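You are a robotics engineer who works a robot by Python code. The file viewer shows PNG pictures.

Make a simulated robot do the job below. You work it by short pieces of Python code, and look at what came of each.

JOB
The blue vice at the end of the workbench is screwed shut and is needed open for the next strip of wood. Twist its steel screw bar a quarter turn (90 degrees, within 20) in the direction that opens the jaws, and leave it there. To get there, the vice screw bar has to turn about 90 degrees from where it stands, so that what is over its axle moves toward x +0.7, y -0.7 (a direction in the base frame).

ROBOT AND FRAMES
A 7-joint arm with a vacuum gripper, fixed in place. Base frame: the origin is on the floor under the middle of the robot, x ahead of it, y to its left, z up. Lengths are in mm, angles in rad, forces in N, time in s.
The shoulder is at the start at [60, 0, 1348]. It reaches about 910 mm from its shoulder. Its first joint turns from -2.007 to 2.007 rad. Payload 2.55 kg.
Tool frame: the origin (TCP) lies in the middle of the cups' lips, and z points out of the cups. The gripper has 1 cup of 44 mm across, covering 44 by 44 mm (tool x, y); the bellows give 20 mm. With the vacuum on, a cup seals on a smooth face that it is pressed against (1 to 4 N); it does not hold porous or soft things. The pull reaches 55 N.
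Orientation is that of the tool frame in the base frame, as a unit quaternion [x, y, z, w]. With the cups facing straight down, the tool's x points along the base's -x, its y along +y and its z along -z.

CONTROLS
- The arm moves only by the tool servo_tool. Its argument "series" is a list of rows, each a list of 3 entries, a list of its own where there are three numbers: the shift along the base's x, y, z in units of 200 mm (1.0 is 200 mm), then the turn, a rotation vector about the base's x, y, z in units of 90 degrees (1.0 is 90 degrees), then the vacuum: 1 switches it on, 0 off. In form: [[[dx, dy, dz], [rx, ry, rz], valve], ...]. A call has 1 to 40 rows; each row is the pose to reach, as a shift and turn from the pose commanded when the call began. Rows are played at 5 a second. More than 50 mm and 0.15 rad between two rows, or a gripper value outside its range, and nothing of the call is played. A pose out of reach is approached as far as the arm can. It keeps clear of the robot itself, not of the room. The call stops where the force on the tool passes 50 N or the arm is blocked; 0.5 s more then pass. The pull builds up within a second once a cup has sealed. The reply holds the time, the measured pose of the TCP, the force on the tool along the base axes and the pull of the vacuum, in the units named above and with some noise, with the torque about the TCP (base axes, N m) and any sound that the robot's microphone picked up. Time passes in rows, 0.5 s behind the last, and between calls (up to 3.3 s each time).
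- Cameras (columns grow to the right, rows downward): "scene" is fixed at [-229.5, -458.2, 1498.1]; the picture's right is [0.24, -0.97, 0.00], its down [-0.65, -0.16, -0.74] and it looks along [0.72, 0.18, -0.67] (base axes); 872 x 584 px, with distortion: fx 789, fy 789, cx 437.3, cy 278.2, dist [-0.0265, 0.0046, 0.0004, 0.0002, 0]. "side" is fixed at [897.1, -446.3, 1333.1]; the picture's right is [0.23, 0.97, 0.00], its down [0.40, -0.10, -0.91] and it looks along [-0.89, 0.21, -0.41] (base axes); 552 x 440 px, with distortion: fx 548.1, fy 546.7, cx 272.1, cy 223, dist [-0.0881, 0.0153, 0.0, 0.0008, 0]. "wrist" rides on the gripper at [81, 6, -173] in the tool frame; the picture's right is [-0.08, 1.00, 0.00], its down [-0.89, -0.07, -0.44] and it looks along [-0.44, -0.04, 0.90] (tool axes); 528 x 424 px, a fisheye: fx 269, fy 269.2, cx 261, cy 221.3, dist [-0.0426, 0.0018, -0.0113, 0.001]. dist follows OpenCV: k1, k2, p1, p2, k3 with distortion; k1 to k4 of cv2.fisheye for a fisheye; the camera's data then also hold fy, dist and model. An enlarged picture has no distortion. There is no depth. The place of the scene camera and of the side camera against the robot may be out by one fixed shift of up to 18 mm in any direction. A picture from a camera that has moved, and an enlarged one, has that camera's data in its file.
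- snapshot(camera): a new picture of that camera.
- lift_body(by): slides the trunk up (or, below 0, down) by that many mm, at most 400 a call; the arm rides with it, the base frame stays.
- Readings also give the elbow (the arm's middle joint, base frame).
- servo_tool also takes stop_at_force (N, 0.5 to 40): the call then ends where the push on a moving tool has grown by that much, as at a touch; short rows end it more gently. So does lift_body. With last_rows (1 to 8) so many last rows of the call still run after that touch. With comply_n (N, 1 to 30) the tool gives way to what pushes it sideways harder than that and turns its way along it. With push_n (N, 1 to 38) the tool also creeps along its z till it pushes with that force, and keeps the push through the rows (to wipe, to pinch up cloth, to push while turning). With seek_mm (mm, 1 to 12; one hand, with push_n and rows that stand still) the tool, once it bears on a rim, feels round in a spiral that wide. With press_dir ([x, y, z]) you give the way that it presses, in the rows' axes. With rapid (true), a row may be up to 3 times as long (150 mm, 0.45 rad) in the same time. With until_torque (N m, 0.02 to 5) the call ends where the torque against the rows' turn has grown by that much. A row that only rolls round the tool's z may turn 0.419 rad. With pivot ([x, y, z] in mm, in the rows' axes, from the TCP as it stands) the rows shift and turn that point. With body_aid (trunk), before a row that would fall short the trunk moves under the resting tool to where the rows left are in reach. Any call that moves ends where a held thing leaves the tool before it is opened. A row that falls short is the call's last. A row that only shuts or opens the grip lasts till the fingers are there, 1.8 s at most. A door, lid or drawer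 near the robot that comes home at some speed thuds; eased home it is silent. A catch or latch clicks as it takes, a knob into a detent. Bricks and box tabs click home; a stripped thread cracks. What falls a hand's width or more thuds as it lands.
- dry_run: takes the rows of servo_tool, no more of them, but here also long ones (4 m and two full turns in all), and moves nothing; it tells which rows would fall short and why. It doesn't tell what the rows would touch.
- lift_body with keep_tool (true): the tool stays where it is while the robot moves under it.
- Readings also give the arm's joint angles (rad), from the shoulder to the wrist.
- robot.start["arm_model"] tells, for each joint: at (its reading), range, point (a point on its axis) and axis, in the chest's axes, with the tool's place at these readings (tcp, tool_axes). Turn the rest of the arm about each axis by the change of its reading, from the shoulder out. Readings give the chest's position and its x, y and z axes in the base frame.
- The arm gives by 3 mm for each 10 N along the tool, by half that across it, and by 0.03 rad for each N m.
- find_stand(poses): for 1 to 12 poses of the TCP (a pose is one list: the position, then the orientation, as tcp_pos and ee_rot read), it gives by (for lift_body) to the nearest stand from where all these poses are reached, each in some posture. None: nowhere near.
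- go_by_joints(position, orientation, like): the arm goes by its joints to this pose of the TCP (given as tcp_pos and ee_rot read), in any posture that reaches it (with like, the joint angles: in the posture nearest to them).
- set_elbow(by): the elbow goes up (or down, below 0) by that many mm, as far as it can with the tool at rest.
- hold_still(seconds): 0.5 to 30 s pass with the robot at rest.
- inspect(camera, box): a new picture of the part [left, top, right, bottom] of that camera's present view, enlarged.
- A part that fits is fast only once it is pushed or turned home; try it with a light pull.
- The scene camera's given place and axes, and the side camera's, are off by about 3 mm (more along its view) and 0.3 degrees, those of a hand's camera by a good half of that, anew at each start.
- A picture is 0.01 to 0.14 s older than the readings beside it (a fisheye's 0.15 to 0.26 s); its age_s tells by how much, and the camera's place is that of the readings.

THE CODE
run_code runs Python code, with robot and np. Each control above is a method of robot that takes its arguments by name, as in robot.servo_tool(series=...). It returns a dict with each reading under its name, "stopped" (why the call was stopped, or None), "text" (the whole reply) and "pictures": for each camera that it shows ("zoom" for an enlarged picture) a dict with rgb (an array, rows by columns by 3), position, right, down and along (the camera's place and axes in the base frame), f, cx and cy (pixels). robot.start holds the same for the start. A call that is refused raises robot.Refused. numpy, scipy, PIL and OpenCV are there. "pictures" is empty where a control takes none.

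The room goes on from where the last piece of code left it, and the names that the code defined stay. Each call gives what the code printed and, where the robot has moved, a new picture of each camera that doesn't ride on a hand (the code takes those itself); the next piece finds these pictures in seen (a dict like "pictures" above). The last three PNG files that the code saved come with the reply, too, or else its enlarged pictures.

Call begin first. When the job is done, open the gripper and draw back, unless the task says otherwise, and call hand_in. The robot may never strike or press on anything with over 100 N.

Request:
begin()

```text
The code runs in /workdir/runs/start0.
time_s: 0.0
tcp_pos: [441.8, -163.1, 1076.4]
ee_rot: [0.0, 1.0, 0.0, 0.0]
wrist_force: [0.5, 0.2, -0.9]
ft_torque: [0.01, 0.01, -0.01]
pull: 0.0
joint angles: [0.408, 0.469, 0.229, 1.815, 0.0, 0.627, -0.408]
elbow: [241.8, -78.5, 1583.3]
trunk travel left (down, up): [-900.0, 90.0]
chest position: [0.3, 0.8, 1347.5]
chest axes: [[1.0, 0.0004, -0.0008], [-0.0004, 1.0, -0.0004], [0.0008, 0.0004, 1.0]]
at 0 s; pictures: scene, side
```

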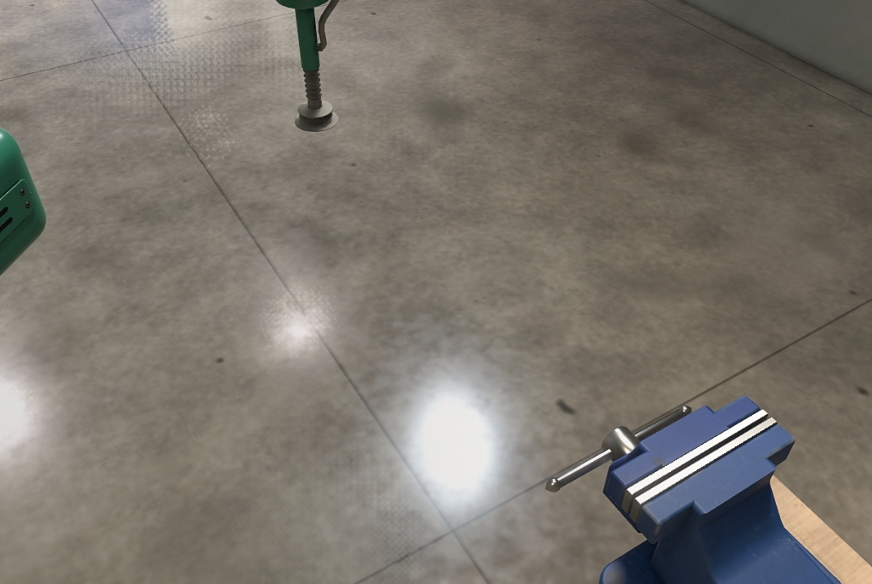

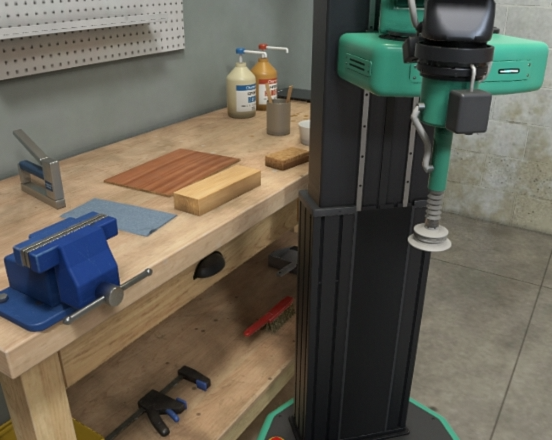

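```python
import numpy as np, cv2
from PIL import Image
print(robot.start.keys())
print(robot.start['arm_model'])
for k,v in robot.start['pictures'].items():
    print(k,{a:b for a,b in v.items() if a!='rgb'})
z1=robot.inspect(camera='scene',box=[520,370,760,530])
z2=robot.inspect(camera='side',box=[40,240,180,350])
for z in (z1,z2):
    print({a:b for a,b in z['pictures']['zoom'].items() if a!='rgb'}, z['pictures']['zoom']['rgb'].shape)
w=robot.snapshot(camera='wrist')
print({a:b for a,b in w['pictures']['wrist'].items() if a!='rgb'})
Image.fromarray(z1['pictures']['zoom']['rgb']).save('z1.png')
Image.fromarray(z2['pictures']['zoom']['rgb']).save('z2.png')
Image.fromarray(w['pictures']['wrist']['rgb']).save('w.png')
```

```text
dict_keys(['stopped', 'text', 'time_s', 'tcp_pos', 'ee_rot', 'wrist_force', 'ft_torque', 'pull', 'joint angles', 'elbow', 'trunk travel left (down, up)', 'chest position', 'chest axes', 'pictures', 'arm_model'])
{'at': [0.40823, 0.47037, 0.22864, 1.81514, 0.0, 0.62745, -0.40858], 'range': [[-1.95477, 1.95477], [-0.31416, 2.70526], [-0.45379, 1.65806], [0.03491, 2.56563], [-2.86234, 2.86234], [-2.00713, 0.95993], [-3.00197, 3.00197]], 'point': [[59.0, -0.5, -99.7], [58.9, -0.5, 0.3], [124.0, -28.8, 140.2], [241.7, -79.8, 237.3], [322.8, -114.8, 176.4], [438.9, -164.9, 2.4], [438.9, -164.8, -67.6]], 'axis': [[0.0008, 0.0004, -1.0], [0.3969, 0.9178, 0.0007], [0.3969, 0.9178, 0.0007], [0.3969, 0.9178, 0.0007], [0.5395, -0.2327, -0.8092], [0.3969, 0.9179, 0.0007], [0.0008, 0.0004, -1.0]], 'slides': [False, False, False, False, False, False, False], 'tcp': [439.1, -164.8, -270.6], 'tool_axes': [[-1.0, -0.0004, -0.0008], [-0.0004, 1.0, 0.0004], [0.0008, 0.0004, -1.0]]}
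scene {'position': array([-229.5, -458.2, 1498.1]), 'right': array([ 0.2386, -0.9711,  0.    ]), 'down': array([-0.6486, -0.1594, -0.7442]), 'along': array([ 0.7228,  0.1776, -0.6679]), 'f': 789.0, 'cx': 437.3, 'cy': 278.2, 'fy': 789.0, 'dist': array([-0.0265,  0.0046,  0.0004,  0.0002,  0.    ]), 'model': 'radial', 'age_s': 0.07}
wrist {'position': array([ 359. , -156.8, 1248.3]), 'right': array([ 7.920e-02,  9.968e-01, -1.000e-04]), 'down': array([ 0.8933, -0.0709,  0.4439]), 'along': array([ 0.4425, -0.0352, -0.896 ]), 'f': 269.0, 'cx': 261.0, 'cy': 221.3, 'fy': 269.2, 'dist': array([-0.0426,  0.0018, -0.0113,  0.001 ]), 'model': 'fisheye', 'age_s': 0.188}
side {'position': array([ 897.1, -446.3, 1333.1]), 'right': array([0.2306, 0.9731, 0.    ]), 'down': array([ 0.4019, -0.0953, -0.9107]), 'along': array([-0.8862,  0.21  , -0.4131]), 'f': 548.1, 'cx': 272.1, 'cy': 223.0, 'fy': 546.7, 'dist': array([-0.0881,  0.0153,  0.    ,  0.0008,  0.    ]), 'model': 'radial', 'age_s': 0.081}
{'position': array([-229.5, -458.2, 1498.1]), 'right': array([ 0.2386, -0.9711,  0.    ]), 'down': array([-0.6486, -0.1594, -0.7442]), 'along': array([ 0.7228,  0.1776, -0.6679]), 'f': 2843.2, 'cx': -298.2, 'cy': -330.3, 'age_s': 0.07} (583, 872, 3)
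{'position': array([ 897.1, -446.3, 1333.1]), 'right': array([0.2306, 0.9731, 0.    ]), 'down': array([ 0.4019, -0.0953, -0.9107]), 'along': array([-0.8862,  0.21  , -0.4131]), 'f': 2087.9, 'cx': 903.8, 'cy': -58.9, 'age_s': 0.081} (443, 552, 3)
{'position': array([ 359. , -156.8, 1248.3]), 'right': array([ 7.920e-02,  9.968e-01, -1.000e-04]), 'down': array([ 0.8933, -0.0709,  0.4439]), 'along': array([ 0.4425, -0.0352, -0.896 ]), 'f': 269.0, 'cx': 261.0, 'cy': 221.3, 'fy': 269.2, 'dist': array([-0.0426,  0.0018, -0.0113,  0.001 ]), 'model': 'fisheye', 'age_s': 0.188}
at 0 s; pictures: z1.png, z2.png, w.png
```

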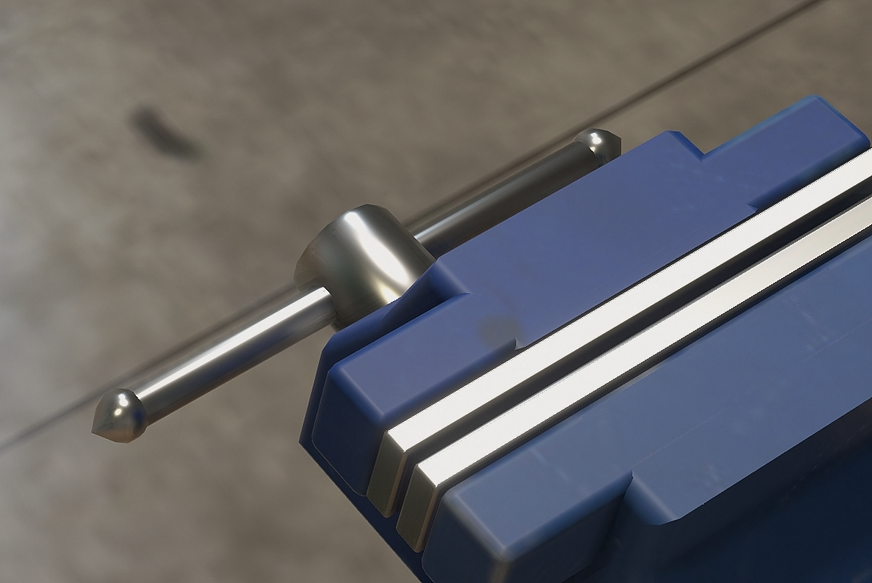

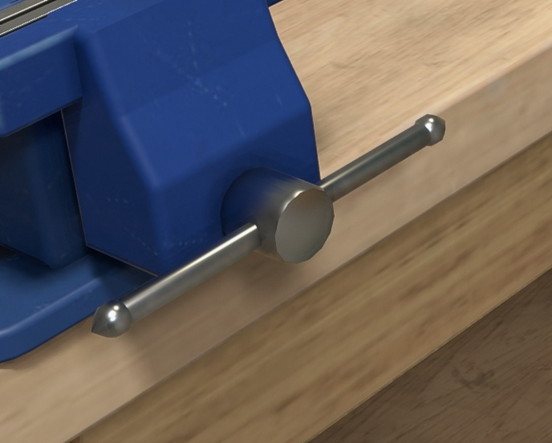

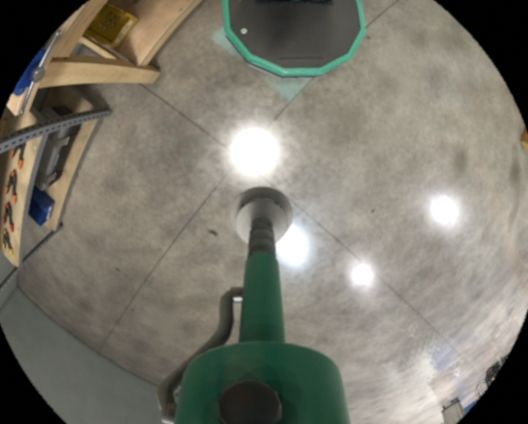

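```python
def ray(p,u,v):
    x=(u-p['cx'])/p['f']; y=(v-p['cy'])/p.get('fy',p['f'])
    if 'dist' in p:
        K=np.array([[p['f'],0,p['cx']],[0,p.get('fy',p['f']),p['cy']],[0,0,1]])
        pt=np.array([[[u,v]]],float)
        if p['model']=='fisheye': x,y=cv2.fisheye.undistortPoints(pt,K,np.array(p['dist']))[0,0]
        else: x,y=cv2.undistortPoints(pt,K,np.array(p['dist']))[0,0]
    d=p['right']*x+p['down']*y+p['along']
    return np.array(p['position'],float),d/np.linalg.norm(d)
def tri(*rays):
    A=np.zeros((3,3));b=np.zeros(3)
    for o,d in rays:
        M=np.eye(3)-np.outer(d,d);A+=M;b+=M@o
    X=np.linalg.solve(A,b)
    return X,[float(np.linalg.norm(np.cross(X-o,d))) for o,d in rays]
def proj(p,X):
    X=np.atleast_2d(X)-p['position']
    c=np.stack([X@p['right'],X@p['down'],X@p['along']],1)
    K=np.array([[p['f'],0,p['cx']],[0,p.get('fy',p['f']),p['cy']],[0,0,1]])
    if 'dist' in p:
        if p['model']=='fisheye': return cv2.fisheye.projectPoints(c[None].astype(float),np.zeros(3),np.zeros(3),K,np.array(p['dist']))[0].reshape(-1,2)
        return cv2.projectPoints(c,np.zeros(3),np.zeros(3),K,np.array(p['dist']))[0].reshape(-1,2)
    return (c@K.T)[:,:2]/c[:,2:]
p1=z1['pictures']['zoom'];p2=z2['pictures']['zoom']
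A,e=tri(ray(p1,120,416),ray(p2,430,130));print(A,e)
B,e=tri(ray(p1,598,149),ray(p2,112,319));print(B,e)
print((A+B)/2,B-A,np.linalg.norm(B-A))
print(proj(p1,(A+B)/2),proj(p2,(A+B)/2))
s=robot.start['pictures']
z3=robot.inspect(camera='scene',box=[260,40,380,150]);z4=robot.inspect(camera='side',box=[380,180,480,270])
Image.fromarray(z3['pictures']['zoom']['rgb']).save('z1.png')
Image.fromarray(z4['pictures']['zoom']['rgb']).save('z2.png')
print(z3['tcp_pos'] if 'tcp_pos' in z3 else z3.keys())
for z in (z3,z4): print(proj(z['pictures']['zoom'],np.array(robot.start['tcp_pos'])))
```

```text
[ 158.83645228 -462.54438085  927.62947416] [0.3325945159803884, 0.3325945159804852]
[ 265.46138117 -569.87988691  927.90185109] [0.012611074210038316, 0.012611074210051736]
[ 212.14891673 -516.21213388  927.76566262] [ 106.62492888 -107.33550606    0.27237693] 151.2939539779914
[[368.29897668 276.53396754]] [[282.78463537 217.33401412]]
dict_keys(['stopped', 'text', '5.26 times; it has an f, cx and cy of its own', 'pictures'])
[[414.68505214 404.09568591]]
[[299.98323769 322.46481769]]
at 0 s; pictures: z1.png, z2.png
```

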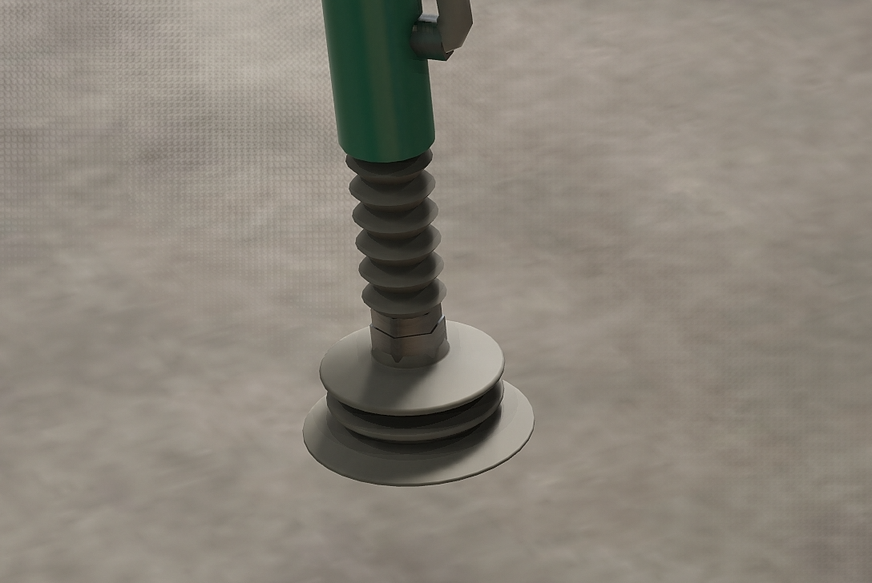

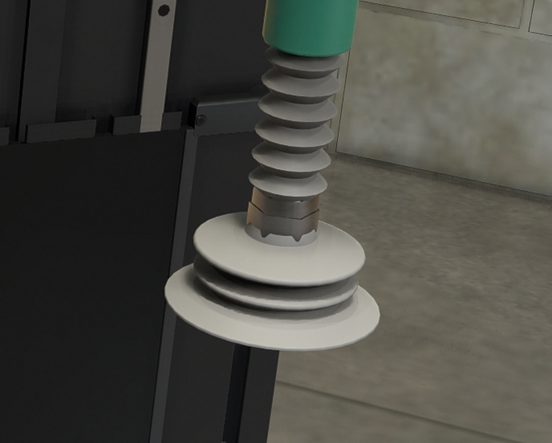

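```python
p3=z3['pictures']['zoom'];p4=z4['pictures']['zoom']
T,e=tri(ray(p3,419,430),ray(p4,272,303));print(T,e,np.array(robot.start['tcp_pos'])-T)
z5=robot.inspect(camera='side',box=[0,170,280,400])
Image.fromarray(z5['pictures']['zoom']['rgb']).resize((1104,int(z5['pictures']['zoom']['rgb'].shape[0]*2)),Image.LANCZOS).save('z1.png')
z6=robot.inspect(camera='scene',box=[520,350,872,584])
Image.fromarray(z6['pictures']['zoom']['rgb']).save('z2.png')
```

```text
[ 433.54338651 -166.25120067 1076.67494987] [1.068803556098023, 1.0688035560981792] [ 8.25661349  3.15120067 -0.27494987]
at 0 s; pictures: z1.png, z2.png
```

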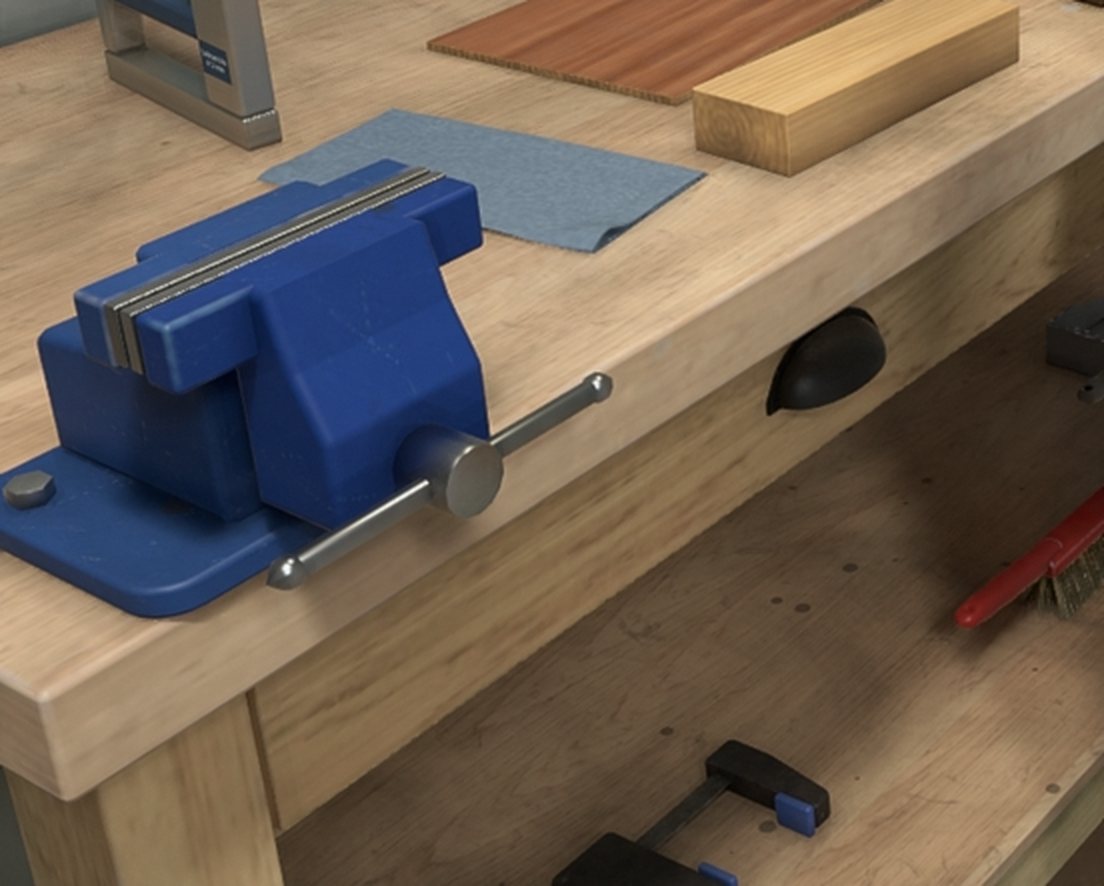

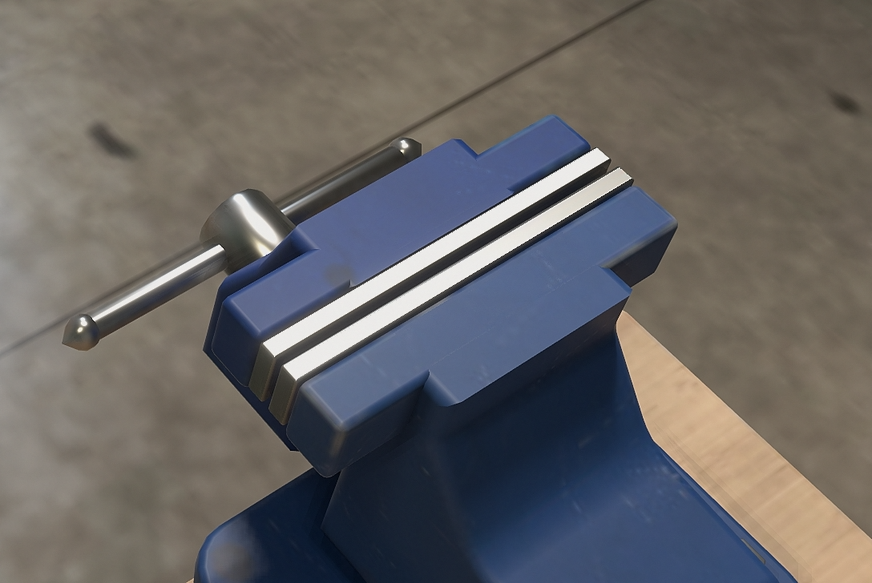

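```python
from scipy.spatial.transform import Rotation as Rot, Slerp
off=np.array([8.3,3.2,-0.3])
e_=(B-A);e_[2]=0;e_/=np.linalg.norm(e_); zz=np.array([0,0,1.]); n_=np.cross(zz,e_)
C=(A+B)/2+off
print(C,e_,n_)
cmd={'p':np.array(robot.start['tcp_pos'],float),'R':Rot.from_quat(robot.start['ee_rot'])}
def rows_for(poses,valve=0):
    return [[list(map(float,(p-cmd['p'])/200)),list(map(float,(R*cmd['R'].inv()).as_rotvec()/(np.pi/2))),valve] for p,R in poses]
def line(p,R,step=25,astep=0.1,p0=None,R0=None):
    p0=cmd['p'] if p0 is None else p0; R0=cmd['R'] if R0 is None else R0
    rv=(R*R0.inv()).as_rotvec()
    n=int(max(1,np.ceil(np.linalg.norm(p-p0)/step),np.ceil(np.linalg.norm(rv)/astep)))
    return [(p0+(p-p0)*i/n,Rot.from_rotvec(rv*i/n)*R0) for i in range(1,n+1)]
def play(poses,**kw):
    r=robot.servo_tool(series=rows_for(poses),**kw)
    if r['stopped'] is None:
        cmd['p'],cmd['R']=poses[-1][0].copy(),poses[-1][1]
    else:
        cmd['p'],cmd['R']=np.array(r['tcp_pos'],float),Rot.from_quat(r['ee_rot'])
    print(r['text'])
    return r
R0=Rot.from_matrix(np.stack([n_,e_,-zz],1))
print(np.linalg.det(R0.as_matrix()))
tgt=C+e_*20+n_*70+zz*140
ps=line(tgt,R0)
print(len(ps),tgt)
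d=robot.dry_run(series=rows_for(ps));print(d['text'])
```

```text
[ 220.44891673 -513.01213388  927.46566262] [ 0.70475454 -0.70945122  0.        ] [ 0.70945122  0.70475454 -0.        ]
1.0
24 [ 284.20559292 -477.86834011 1067.46566262]
every row is in reach
at 0 s; pictures: scene, side
```

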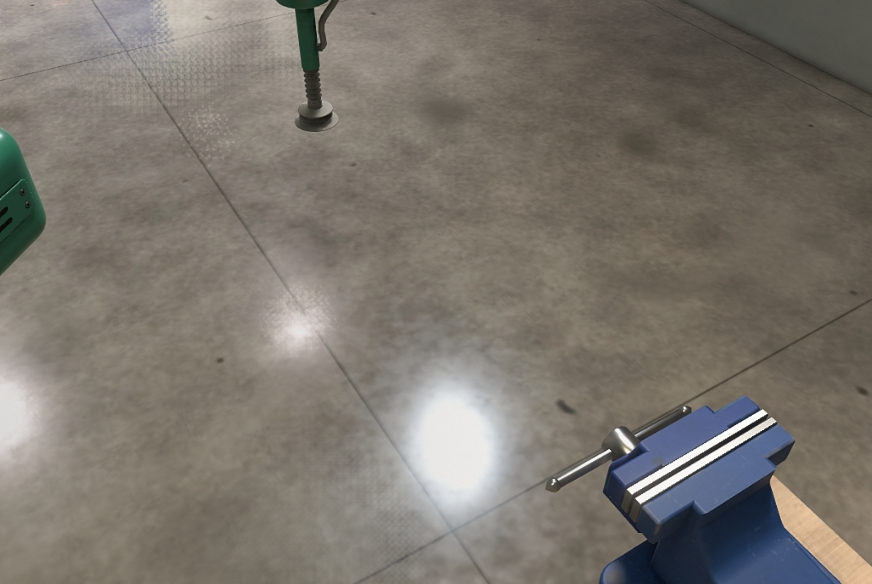

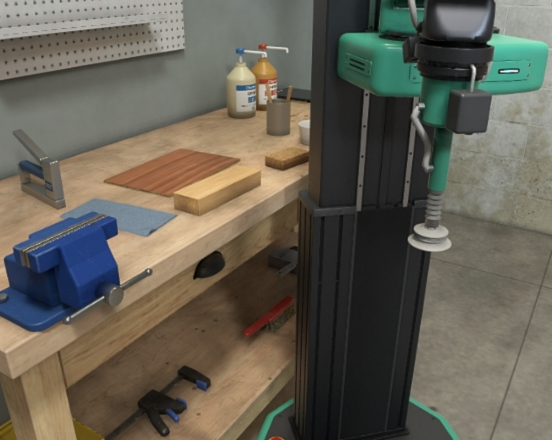

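```python
r=play(ps)
robot.hold_still(seconds=0.5)
w1=robot.snapshot(camera='wrist')['pictures']['wrist']
Image.fromarray(w1['rgb']).resize((1056,848),Image.LANCZOS).save('w.png')
z7=robot.inspect(camera='side',box=[0,0,280,350])
Image.fromarray(z7['pictures']['zoom']['rgb']).save('z1.png')
print(proj(w1,np.array([A+off,B+off,C]))*2)
```

```text
time_s: 6.1
tcp_pos: [282.4, -478.8, 1068.9]
ee_rot: [0.924, 0.382, 0.002, 0.0]
wrist_force: [-0.1, -1.1, -0.3]
ft_torque: [0.0, 0.01, 0.0]
pull: 0.0
joint angles: [1.138, 0.813, 0.129, 1.332, 0.005, 0.867, 1.216]
elbow: [165.5, -239.4, 1518.7]
joints allow a turn about the tool's z of: [1.745, -4.189]
trunk travel left (down, up): [-900.0, 90.0]
chest position: [0.9, -1.5, 1346.9]
chest axes: [[1.0, 0.0, -0.0002], [0.0, 1.0, 0.0009], [0.0002, -0.0009, 1.0]]
[[387.34074171 443.21910765]
 [616.61604875 427.342227  ]
 [500.10069384 435.25803486]]
at 7 s; pictures: scene, side, w.png, z1.png
```

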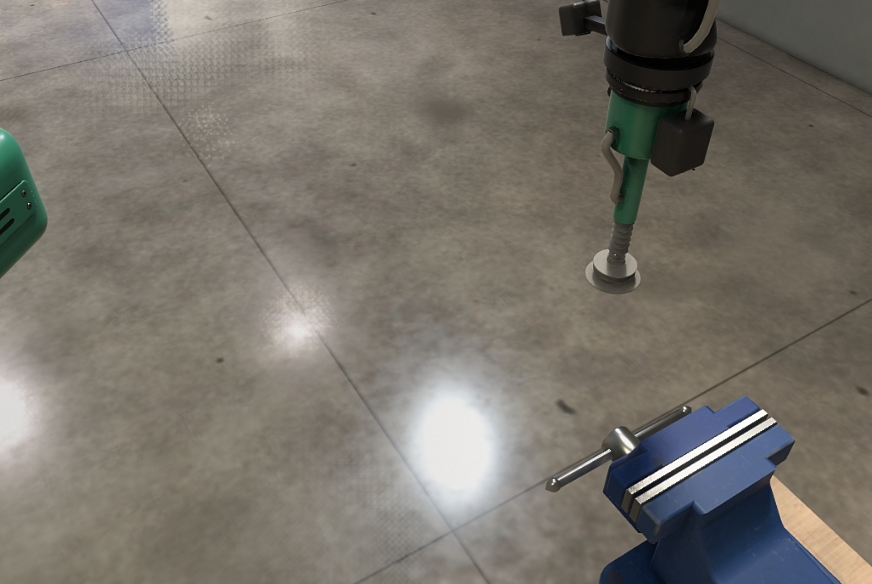

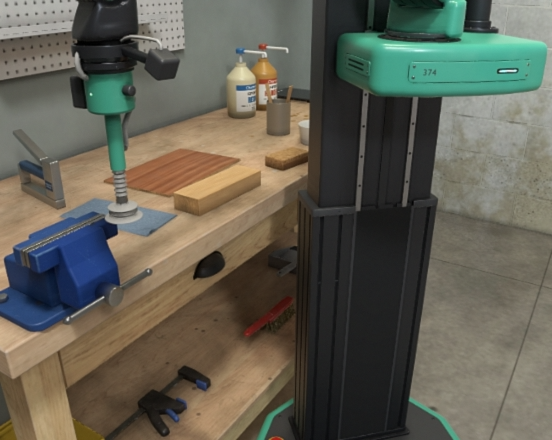

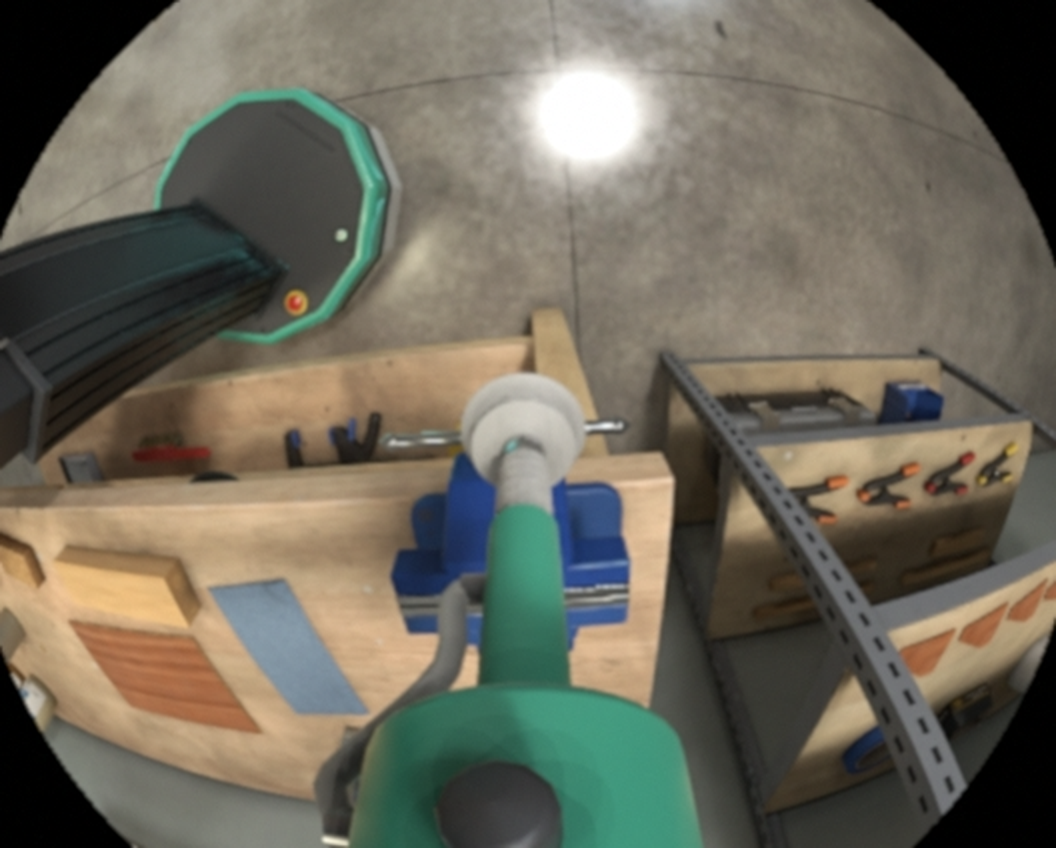

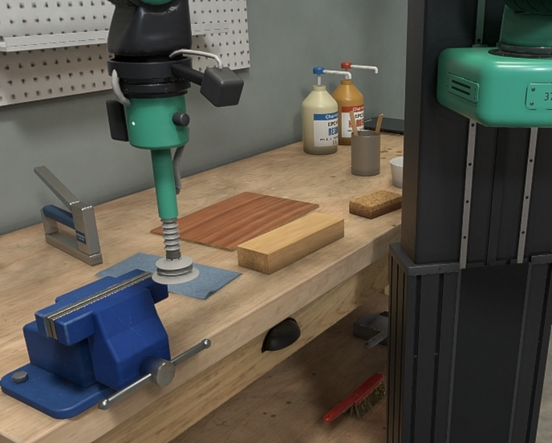

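```python
def loc(X): 
    d=np.asarray(X)-C
    return np.round([d@e_,d@n_,d[2]],1)
def at_z(r,z):
    o,d=r;return o+d*(z-o[2])/d[2]
print('rack foot',loc(at_z(ray(w1,665/2,352/2),0)),loc(at_z(ray(w1,925/2,350/2),0)))
F=at_z(ray(w1,665/2,352/2),0)
for z in (0,400,800,1000,1200,1400): print(z,proj(w1,np.array([F[0],F[1],z]))*2)
p5=dict(z5['pictures']['zoom']);p5['position']=p5['position']+off
p6=dict(z6['pictures']['zoom']);p6['position']=p6['position']+off
X,er=tri(ray(w1,672/2,478/2),ray(p5,45/2,703/2));print('bench corner top',loc(X),er)
X,er=tri(ray(w1,666/2,453/2),ray(p5,66/2,800/2));print('bench corner bot',loc(X),er)
X,er=tri(ray(p6,556,114),ray(p5,168/2,330/2));print('front jaw far corner',loc(X),er)
X,er=tri(ray(p6,226,298),ray(p5,476/2,185/2));print('front jaw near corner',loc(X),er)
# body's front face, on the plane e=+-32
def at_e(r,ev):
    o,d=r;return o+d*(ev-(o-C)@e_)/(d@e_)
for ev in (30,35,40):
    print(ev,[loc(at_e(ray(p5,u/2,v/2),ev)) for u,v in [(330,528),(328,440),(295,378),(258,288)]],[loc(at_e(ray(p5,u/2,v/2),-ev)) for u,v in [(483,358),(420,222)]])
print('hub face',loc(at_e(ray(p5,473/2,480/2),0)))
zw=robot.inspect(camera='wrist',box=[170,170,360,330])
Image.fromarray(zw['pictures']['zoom']['rgb']).save('w.png')
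print(proj(zw['pictures']['zoom'],np.array([A+off,B+off,C])))
```

```text
rack foot [ 351.2 -241.  -927.5] [1231.6 -242.1 -927.5]
0 [[664.95543881 352.04987902]]
400 [[718.63818905 416.87801037]]
800 [[818.0742367  551.80508097]]
1000 [[891.94269176 671.06554715]]
1200 [[960.44512076 822.10399922]]
1400 [[959.68144619 929.66942133]]
bench corner top [129.7 -71.3 -48.9] [0.1827460521844967, 0.1827460521843905]
bench corner bot [133.3 -68.1 -87.4] [0.6901054835972065, 0.6901054835973388]
front jaw far corner [ 70.  -50.6  77.5] [0.7562398725158295, 0.7562398725158711]
front jaw near corner [-70.  -50.1  79. ] [0.8578861219198779, 0.8578861219200232]
30 [array([ 30. , -36.6, -20.3]), array([ 30. , -28.9,  20.3]), array([ 30. , -41.7,  42.2]), array([ 30. , -53.8,  75.4])] [array([-30. , -10.9,  31.4]), array([-30. , -35.7,  82.2])]
35 [array([ 35. , -29.5, -15. ]), array([ 35. , -21.9,  25.1]), array([ 35. , -34.5,  46.7]), array([ 35. , -46.5,  79.5])] [array([-35. , -16.8,  27.4]), array([-35. , -41.9,  78.8])]
40 [array([ 40. , -22.4,  -9.7]), array([ 40. , -14.9,  29.8]), array([ 40. , -27.4,  51.2]), array([ 40. , -39.2,  83.6])] [array([-40. , -22.7,  23.3]), array([-40. , -48. ,  75.3])]
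hub face [ 0.  10.2  0.2]
[[ 81.14218327 180.48219356]
 [369.60751785 160.6520315 ]
 [224.34904537 170.63763013]]
at 7 s; pictures: w.png
```

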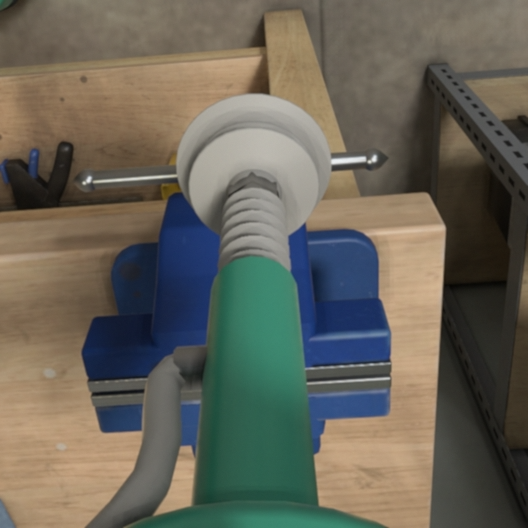

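```python
def u_(t): t=np.radians(t);return e_*np.cos(t)-zz*np.sin(t)
def t_(t): t=np.radians(t);return -e_*np.sin(t)-zz*np.cos(t)
def pose(th,ph,r=56,h=4.5,dn=1.0):
    P=C+r*u_(th)-h*t_(th)+dn*n_
    x=-u_(ph);z=t_(ph)
    return P+22*u_(ph),Rot.from_matrix(np.stack([x,np.cross(z,x),z],1))
pa=pose(0,0,h=130); pb=pose(0,0,h=25)
for k in (0.5,0.67,0.8):
    ps=line(*pa,step=45,astep=0.14)+line(*pb,p0=pa[0],R0=pa[1],step=45)+[pose(t,t*k) for t in range(0,101,5)]
    print(k,len(ps),robot.dry_run(series=rows_for(ps))['text'])
    al=[list(pose(t,t*k)[0])+list(pose(t,t*k)[1].as_quat()) for t in range(0,101,10)]
    print(robot.find_stand(poses=[[float(x) for x in a] for a in al])['text'])
```

```text
0.5 36 would fall short: row 7, 8, 9, 10, 11, 12, 13, 14, 15, 16, 17, 18, 19, 20, 21, 22, 23, 24, 25, 26, 27, 28, 29, 30, 31, 32, 33, 34, 35, 36 (row 7: joint 6 at its end (1 is at the shoulder); short by 8.0 mm and 0.122 rad; no clear posture reaches the last pose from here; with body_aid the robot looks for a place from which the rows are in reach)
by: None
0.67 36 would fall short: row 7, 8, 9, 10, 11, 12, 13, 14, 15, 16, 17, 18, 19, 20, 21, 22, 23, 24, 25, 26, 27, 28, 29, 30, 31, 32, 33, 34, 35, 36 (row 7: joint 6 at its end (1 is at the shoulder); short by 8.0 mm and 0.122 rad; no clear posture reaches the last pose from here; with body_aid the robot looks for a place from which the rows are in reach)
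by: None
0.8 36 would fall short: row 7, 8, 9, 10, 11, 12, 13, 14, 15, 16, 17, 18, 19, 20, 21, 22, 23, 24, 25, 26, 27, 28, 29, 30, 31, 32, 33, 34, 35, 36 (row 7: joint 6 at its end (1 is at the shoulder); short by 8.0 mm and 0.122 rad; no clear posture reaches the last pose from here; with body_aid the robot looks for a place from which the rows are in reach)
by: None
at 7 s; pictures: scene, side
```

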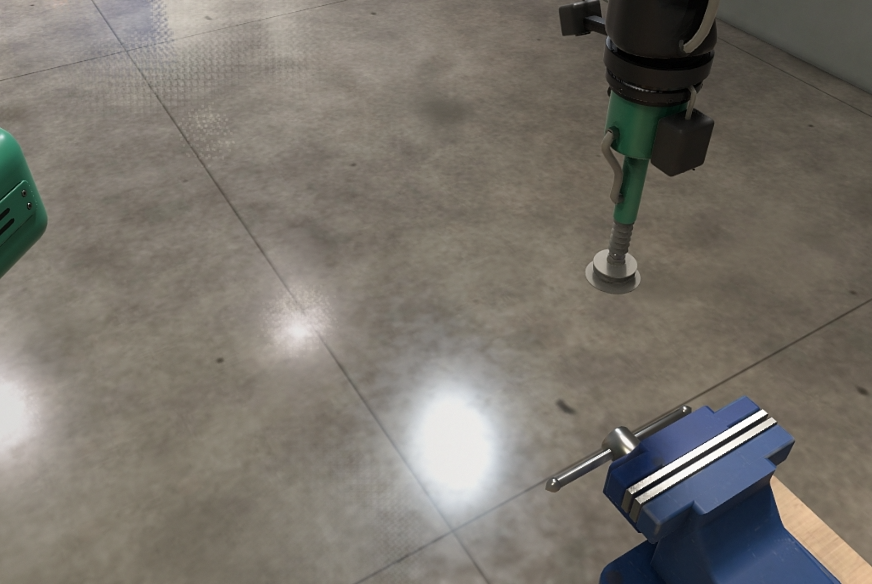

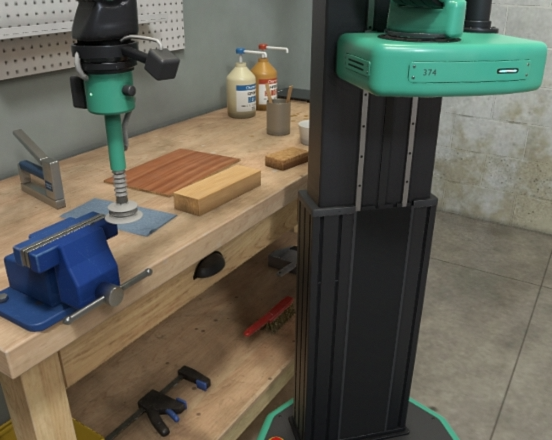

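```python
from scipy.optimize import least_squares
M=robot.start['arm_model']
q0=np.array(M['at']);pts=np.array(M['point']);axs=np.array(M['axis']);axs/=np.linalg.norm(axs,axis=1)[:,None]
rng=np.array(M['range']);T0=np.array(M['tcp']);RT0=Rot.from_matrix(np.array(M['tool_axes']).T)
def fk(q,cz=1347.5,allp=False):
    R=np.eye(3);t=np.array([0.9,0,cz]);P=[]
    for i in range(7):
        P.append(R@pts[i]+t)
        Ri=Rot.from_rotvec(axs[i]*(q[i]-q0[i])).as_matrix()
        t=t+R@(pts[i]-Ri@pts[i]);R=R@Ri
    if allp: return np.array(P+[R@T0+t])
    return R@T0+t,Rot.from_matrix(R)*RT0
qn=np.array(r['joint angles']);print(fk(qn)[0],fk(qn)[1].as_quat(),r['tcp_pos'])
def ik(p,R,qi,cz=None,w=0.0):
    def f(x):
        a,b=fk(x[:7],x[7] if cz is None else cz)
        return np.r_[(a-p),300*(b*R.inv()).as_rotvec(),w*(x[:7]-qi[:7])]
    lo=np.r_[rng[:,0]+0.02,448];hi=np.r_[rng[:,1]-0.02,1437]
    x0=np.clip(np.r_[qi[:7],qi[7] if len(qi)>7 else 1347],lo+1e-4,hi-1e-4)
    s=least_squares(f,x0,bounds=(lo,hi),x_scale=np.r_[np.ones(7),300],max_nfev=100)
    return s.x,np.linalg.norm(s.fun[:6])
for th,ph in [(0,0),(0,-15),(45,0),(45,10),(45,20),(95,0),(95,10),(95,20),(95,30),(95,45)]:
    for cz in (None,1347.5):
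        x,er=ik(*pose(th,ph),qn,cz)
        print(th,ph,cz,np.round(x,2),round(er,1))
```

```text
[ 281.66341305 -477.68233352 1068.71484038] [-9.24066541e-01 -3.82224318e-01 -2.35813803e-03 -1.93668178e-04] [282.4, -478.8, 1068.9]
0 0 None [ 1.21000e+00  1.57000e+00 -2.20000e-01  8.40000e-01 -0.00000e+00
  9.40000e-01 -4.20000e-01  1.35673e+03] 7.3
0 0 1347.5 [ 1.210e+00  1.540e+00 -2.200e-01  8.600e-01 -0.000e+00  9.400e-01
 -4.200e-01  1.347e+03] 7.4
0 -15 None [ 1.26000e+00  1.19000e+00  9.00000e-02  1.14000e+00  2.40000e-01
  5.00000e-01 -6.70000e-01  1.34454e+03] 0.0
0 -15 1347.5 [ 1.260e+00  1.160e+00  1.700e-01  1.090e+00  2.500e-01  5.000e-01
 -6.700e-01  1.347e+03] 0.6
45 0 None [ 1.22000e+00  1.57000e+00 -2.20000e-01  8.50000e-01 -0.00000e+00
  9.40000e-01 -4.30000e-01  1.32111e+03] 0.4
45 0 1347.5 [ 1.220e+00  1.660e+00 -2.200e-01  7.700e-01 -0.000e+00  9.400e-01
 -4.300e-01  1.347e+03] 1.0
45 10 None [ 1.19000e+00  1.57000e+00 -2.20000e-01  9.10000e-01 -8.00000e-02
  9.40000e-01 -3.50000e-01  1.33079e+03] 40.0
45 10 1347.5 [ 1.190e+00  1.620e+00 -2.200e-01  8.600e-01 -8.000e-02  9.400e-01
 -3.500e-01  1.347e+03] 40.3
45 20 None [ 1.17000e+00  1.57000e+00 -2.20000e-01  9.60000e-01 -1.50000e-01
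  9.40000e-01 -3.00000e-01  1.33887e+03] 80.5
45 20 1347.5 [ 1.170e+00  1.590e+00 -2.200e-01  9.400e-01 -1.500e-01  9.400e-01
 -3.000e-01  1.347e+03] 80.5
95 0 None [ 1.25000e+00  1.38000e+00 -3.00000e-02  1.04000e+00 -0.00000e+00
  7.50000e-01 -4.60000e-01  1.32261e+03] 0.0
95 0 1347.5 [ 1.250e+00  1.360e+00  1.300e-01  9.300e-01 -0.000e+00  7.100e-01
 -4.600e-01  1.347e+03] 5.2
95 10 None [ 1.21000e+00  1.57000e+00 -2.20000e-01  9.70000e-01 -9.00000e-02
  9.40000e-01 -3.70000e-01  1.32516e+03] 18.0
95 10 1347.5 [ 1.210e+00  1.640e+00 -2.200e-01  9.000e-01 -9.000e-02  9.400e-01
 -3.700e-01  1.347e+03] 18.4
95 20 None [ 1.1900e+00  1.5700e+00 -2.2000e-01  1.0200e+00 -1.6000e-01  9.4000e-01
 -3.1000e-01  1.3315e+03] 58.5
95 20 1347.5 [ 1.190e+00  1.620e+00 -2.200e-01  9.700e-01 -1.600e-01  9.400e-01
 -3.100e-01  1.347e+03] 58.7
95 30 None [ 1.1700e+00  1.5700e+00 -2.2000e-01  1.0700e+00 -2.2000e-01  9.4000e-01
 -2.6000e-01  1.3366e+03] 99.6
95 30 1347.5 [ 1.170e+00  1.600e+00 -2.200e-01  1.040e+00 -2.200e-01  9.400e-01
 -2.600e-01  1.347e+03] 99.7
95 45 None [ 1.15000e+00  1.57000e+00 -2.20000e-01  1.15000e+00 -2.90000e-01
  9.40000e-01 -2.00000e-01  1.34235e+03] 162.0
95 45 1347.5 [ 1.150e+00  1.580e+00 -2.200e-01  1.140e+00 -2.900e-01  9.400e-01
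 -2.000e-01  1.347e+03] 162.0
at 7 s; pictures: none, as the robot has not moved
```

```python
np.set_printoptions(suppress=True,precision=2,linewidth=150)
def pose(th,ph=None,be=None,r=56,h=4.5,dn=1.0,yaw=25):
    if ph is None: ph=np.interp(th,[0,45,90],[-9,-5,0])
    if be is None: be=np.interp(th,[0,45,90],[8,15,22])
    P=C+r*u_(th)-h*t_(th)+dn*n_
    b=np.radians(be);z=t_(ph)*np.cos(b)-n_*np.sin(b)
    x=-u_(ph);y=np.cross(z,x);a=np.radians(yaw)
    x=x*np.cos(a)-y*np.sin(a)
    return P+22*u_(ph),Rot.from_matrix(np.stack([x,np.cross(z,x),z],1))
print(pose(0)[1].apply([1,0,0])@np.stack([e_,n_,zz],1))
for th in (0,15,30,45,60,75,90,100):
    for cz in (1347.5,1300,1260):
        x,er=ik(*pose(th),qn,cz,w=0.5)
        print(th,cz,np.round(x,2),round(er,1))
pa=pose(0,h=130); pb=pose(0,h=25)
ps=line(*pa,step=45,astep=0.14)+line(*pb,p0=pa[0],R0=pa[1],step=45)+[pose(t) for t in range(0,101,5)]
print(len(ps),robot.dry_run(series=rows_for(ps))['text'])
al=[list(pose(t)[0])+list(pose(t)[1].as_quat()) for t in range(0,101,10)]
print(robot.find_stand(poses=[[float(x) for x in a] for a in al])['text'])
```

```text
[-0.9  -0.42 -0.08]
0 1347.5 [   1.18    1.18    0.16    1.06   -0.14    0.54   -0.7  1347.  ] 5.2
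0 1300 [   1.17    1.07    0.15    1.11   -0.13    0.61   -0.71 1347.  ] 2.1
0 1260 [   1.18    0.99    0.14    1.15   -0.12    0.66   -0.73 1347.  ] 1.0
15 1347.5 [   1.15    1.25    0.13    1.     -0.22    0.58   -0.62 1347.  ] 1.1
15 1300 [   1.15    1.06    0.29    0.97   -0.2     0.64   -0.64 1347.  ] 0.1
15 1260 [   1.15    1.02    0.15    1.13   -0.2     0.66   -0.64 1347.  ] 1.5
30 1347.5 [   1.13    1.28    0.14    1.     -0.32    0.56   -0.51 1347.  ] 4.0
30 1300 [   1.13    1.14    0.16    1.08   -0.31    0.6    -0.53 1347.  ] 3.5
30 1260 [   1.13    1.      0.3     1.01   -0.27    0.68   -0.57 1347.  ] 0.1
45 1347.5 [   1.12    1.31    0.15    0.97   -0.41    0.58   -0.42 1347.  ] 1.5
45 1300 [   1.12    1.17    0.16    1.09   -0.4     0.6    -0.44 1347.  ] 3.0
45 1260 [   1.12    0.98    0.39    0.95   -0.35    0.69   -0.49 1347.  ] 0.1
60 1347.5 [   1.1     1.31    0.17    0.99   -0.51    0.57   -0.32 1347.  ] 4.0
60 1300 [   1.1     1.16    0.19    1.11   -0.5     0.58   -0.33 1347.  ] 5.9
60 1260 [   1.1     1.08    0.17    1.15   -0.46    0.64   -0.38 1347.  ] 1.5
75 1347.5 [   1.08    1.28    0.21    1.04   -0.64    0.55   -0.19 1347.  ] 9.5
75 1300 [   1.08    1.18    0.19    1.1    -0.57    0.62   -0.26 1347.  ] 1.7
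75 1260 [   1.08    1.07    0.19    1.18   -0.55    0.64   -0.29 1347.  ] 2.3
90 1347.5 [   1.07    1.29    0.22    1.04   -0.7     0.59   -0.13 1347.  ] 4.5
90 1300 [   1.07    1.16    0.22    1.14   -0.67    0.62   -0.17 1347.  ] 3.0
90 1260 [   1.07    1.06    0.21    1.2    -0.63    0.66   -0.21 1347.  ] 1.2
100 1347.5 [   1.07    1.27    0.23    1.06   -0.71    0.58   -0.12 1347.  ] 1.4
100 1300 [   1.07    1.13    0.23    1.17   -0.69    0.6    -0.15 1347.  ] 1.8
100 1260 [   1.07    1.03    0.22    1.25   -0.66    0.63   -0.19 1347.  ] 1.5
39 every row is in reach
by: -200.0
at 7 s; pictures: scene, side
```

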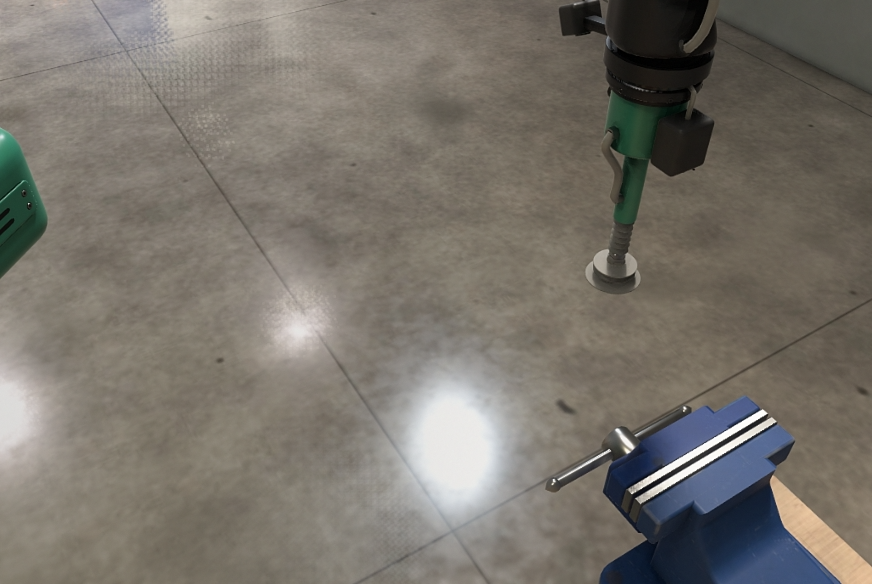

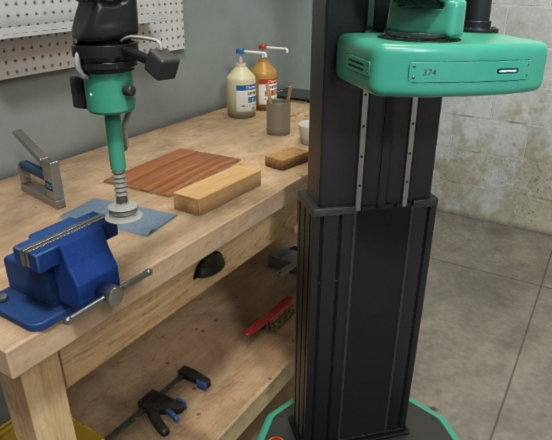

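```python
r=robot.lift_body(by=-60,keep_tool=True);print(r['text'])
cmd['p'],cmd['R']=np.array(r['tcp_pos'],float),Rot.from_quat(r['ee_rot'])
ps=line(*pa,step=20,astep=0.1)+line(*pb,p0=pa[0],R0=pa[1],step=15)+[pb]*3
print(robot.dry_run(series=rows_for(ps))['text'])
r=play(ps)
print('err',np.array(r['tcp_pos'])-pb[0],loc(r['tcp_pos']))
def look():
    global zs,zc,zw
    zs=robot.inspect(camera='side',box=[30,220,190,360])['pictures']['zoom']
    zc=robot.inspect(camera='scene',box=[510,320,790,540])['pictures']['zoom']
    zw=robot.inspect(camera='wrist',box=[170,70,360,290])['pictures']['zoom']
    for z,nm in ((zs,'z1'),(zc,'z2'),(zw,'w')): Image.fromarray(z['rgb']).save(nm+'.png')
    for z in (zs,zc): z['position']=z['position']+off
look()
print(proj(zs,np.array(r['tcp_pos'])),proj(zc,np.array(r['tcp_pos'])),proj(zw,np.array([A+off,B+off,C])))
```

```text
time_s: 8.0
tcp_pos: [281.5, -479.6, 1070.4]
ee_rot: [0.924, 0.382, 0.002, 0.001]
wrist_force: [-0.3, 0.1, 0.2]
ft_torque: [0.0, -0.03, 0.01]
pull: 0.0
joint angles: [1.138, 0.738, 0.105, 1.337, 0.005, 0.962, 1.216]
elbow: [165.4, -226.9, 1491.7]
out of reach, approached as far as the arm can: row 1
trunk travel left (down, up): [-850.0, 140.0]
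chest position: [1.5, -1.4, 1299.4]
chest axes: [[1.0, 0.0, -0.0002], [0.0, 1.0, 0.0008], [0.0002, -0.0008, 1.0]]
every row is in reach
time_s: 14.3
tcp_pos: [275.7, -567.0, 954.1]
ee_rot: [0.182, 0.978, -0.103, 0.023]
wrist_force: [0.7, -0.2, -0.7]
mean force: [0.13, 0.06, -0.1]
ft_torque: [0.02, 0.03, 0.0]
pull: 0.0
joint angles: [1.173, 1.044, 0.159, 1.115, -0.127, 0.628, -0.709]
elbow: [172.8, -274.7, 1412.4]
joints allow a turn about the tool's z of: [3.665, -2.269]
trunk travel left (down, up): [-850.0, 140.0]
chest position: [-0.0, -2.4, 1308.5]
chest axes: [[1.0, 0.0, -0.0002], [0.0, 1.0, 0.0011], [0.0002, -0.0011, 1.0]]
err [-0.24  0.45 -1.81] [77.2  1.1 26.6]
[[132.83 263.61]] [[544.64 185.95]] [[ 475.9  -195.8 ]
 [ 262.42  329.11]
 [ 343.1   130.72]]
at 14 s; pictures: scene, side, z1.png, z2.png, w.png
```

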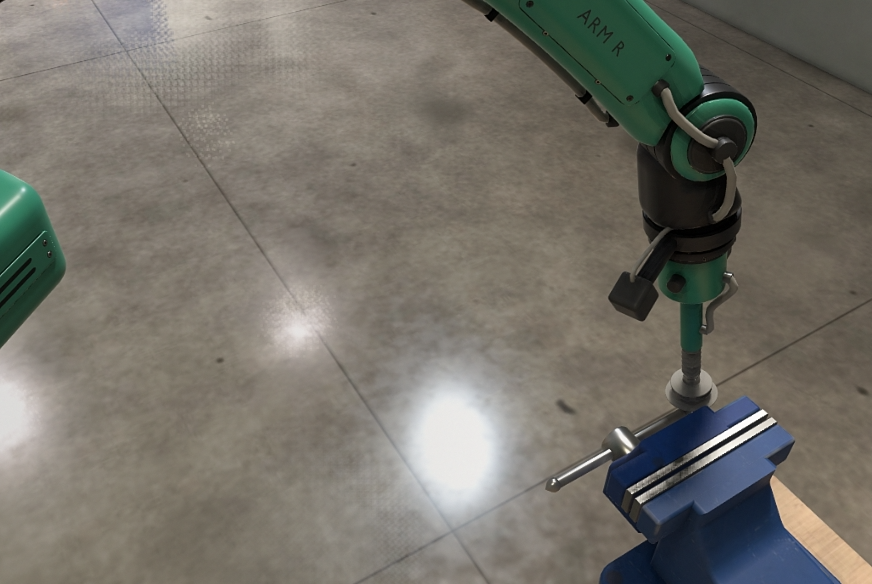

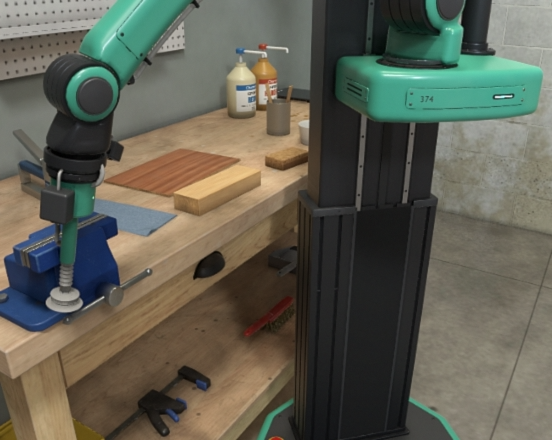

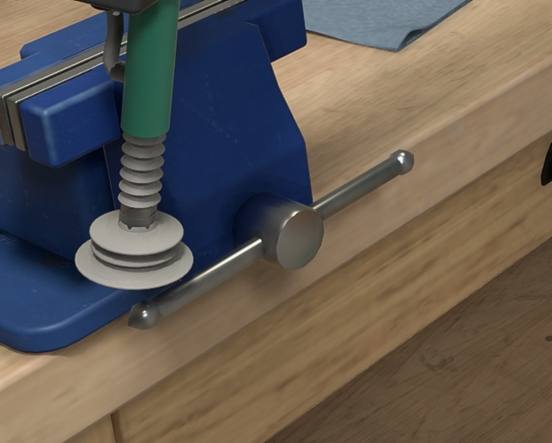

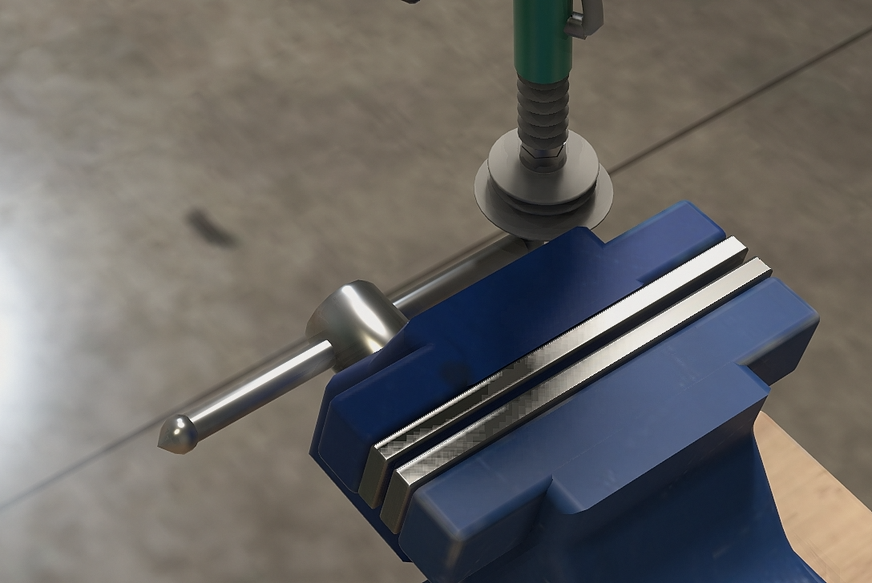

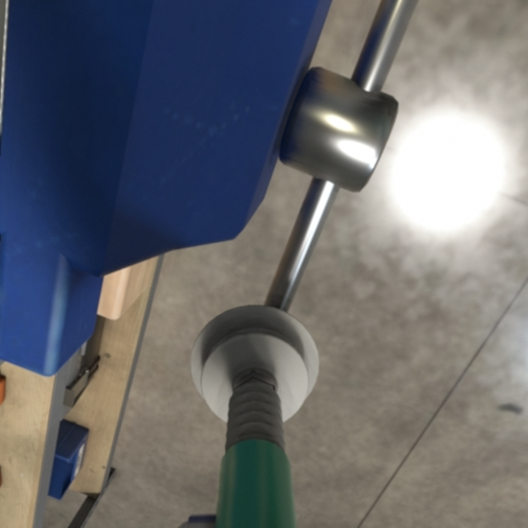

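```python
ps=line(*pose(0,h=-2,dn=1.5),step=2)
r=play(ps,stop_at_force=3)
print(loc(r['tcp_pos']),loc(pose(0)[0]))
look()
```

```text
time_s: 17.5
tcp_pos: [277.2, -566.8, 926.7]
ee_rot: [0.182, 0.978, -0.103, 0.023]
wrist_force: [0.5, 0.1, -0.3]
ft_torque: [0.03, -0.01, 0.0]
pull: 0.0
joint angles: [1.171, 1.107, 0.164, 1.073, -0.133, 0.602, -0.702]
elbow: [175.4, -277.1, 1391.1]
joints allow a turn about the tool's z of: [3.665, -2.269]
trunk travel left (down, up): [-860.0, 130.0]
chest position: [-0.0, -2.5, 1308.5]
chest axes: [[1.0, 0.0, -0.0002], [0.0, 1.0, 0.0012], [0.0002, -0.0012, 1.0]]
[78.2  2.4 -0.8] [77.7  1.   7.9]
at 17 s; pictures: scene, side, z1.png, z2.png, w.png
```

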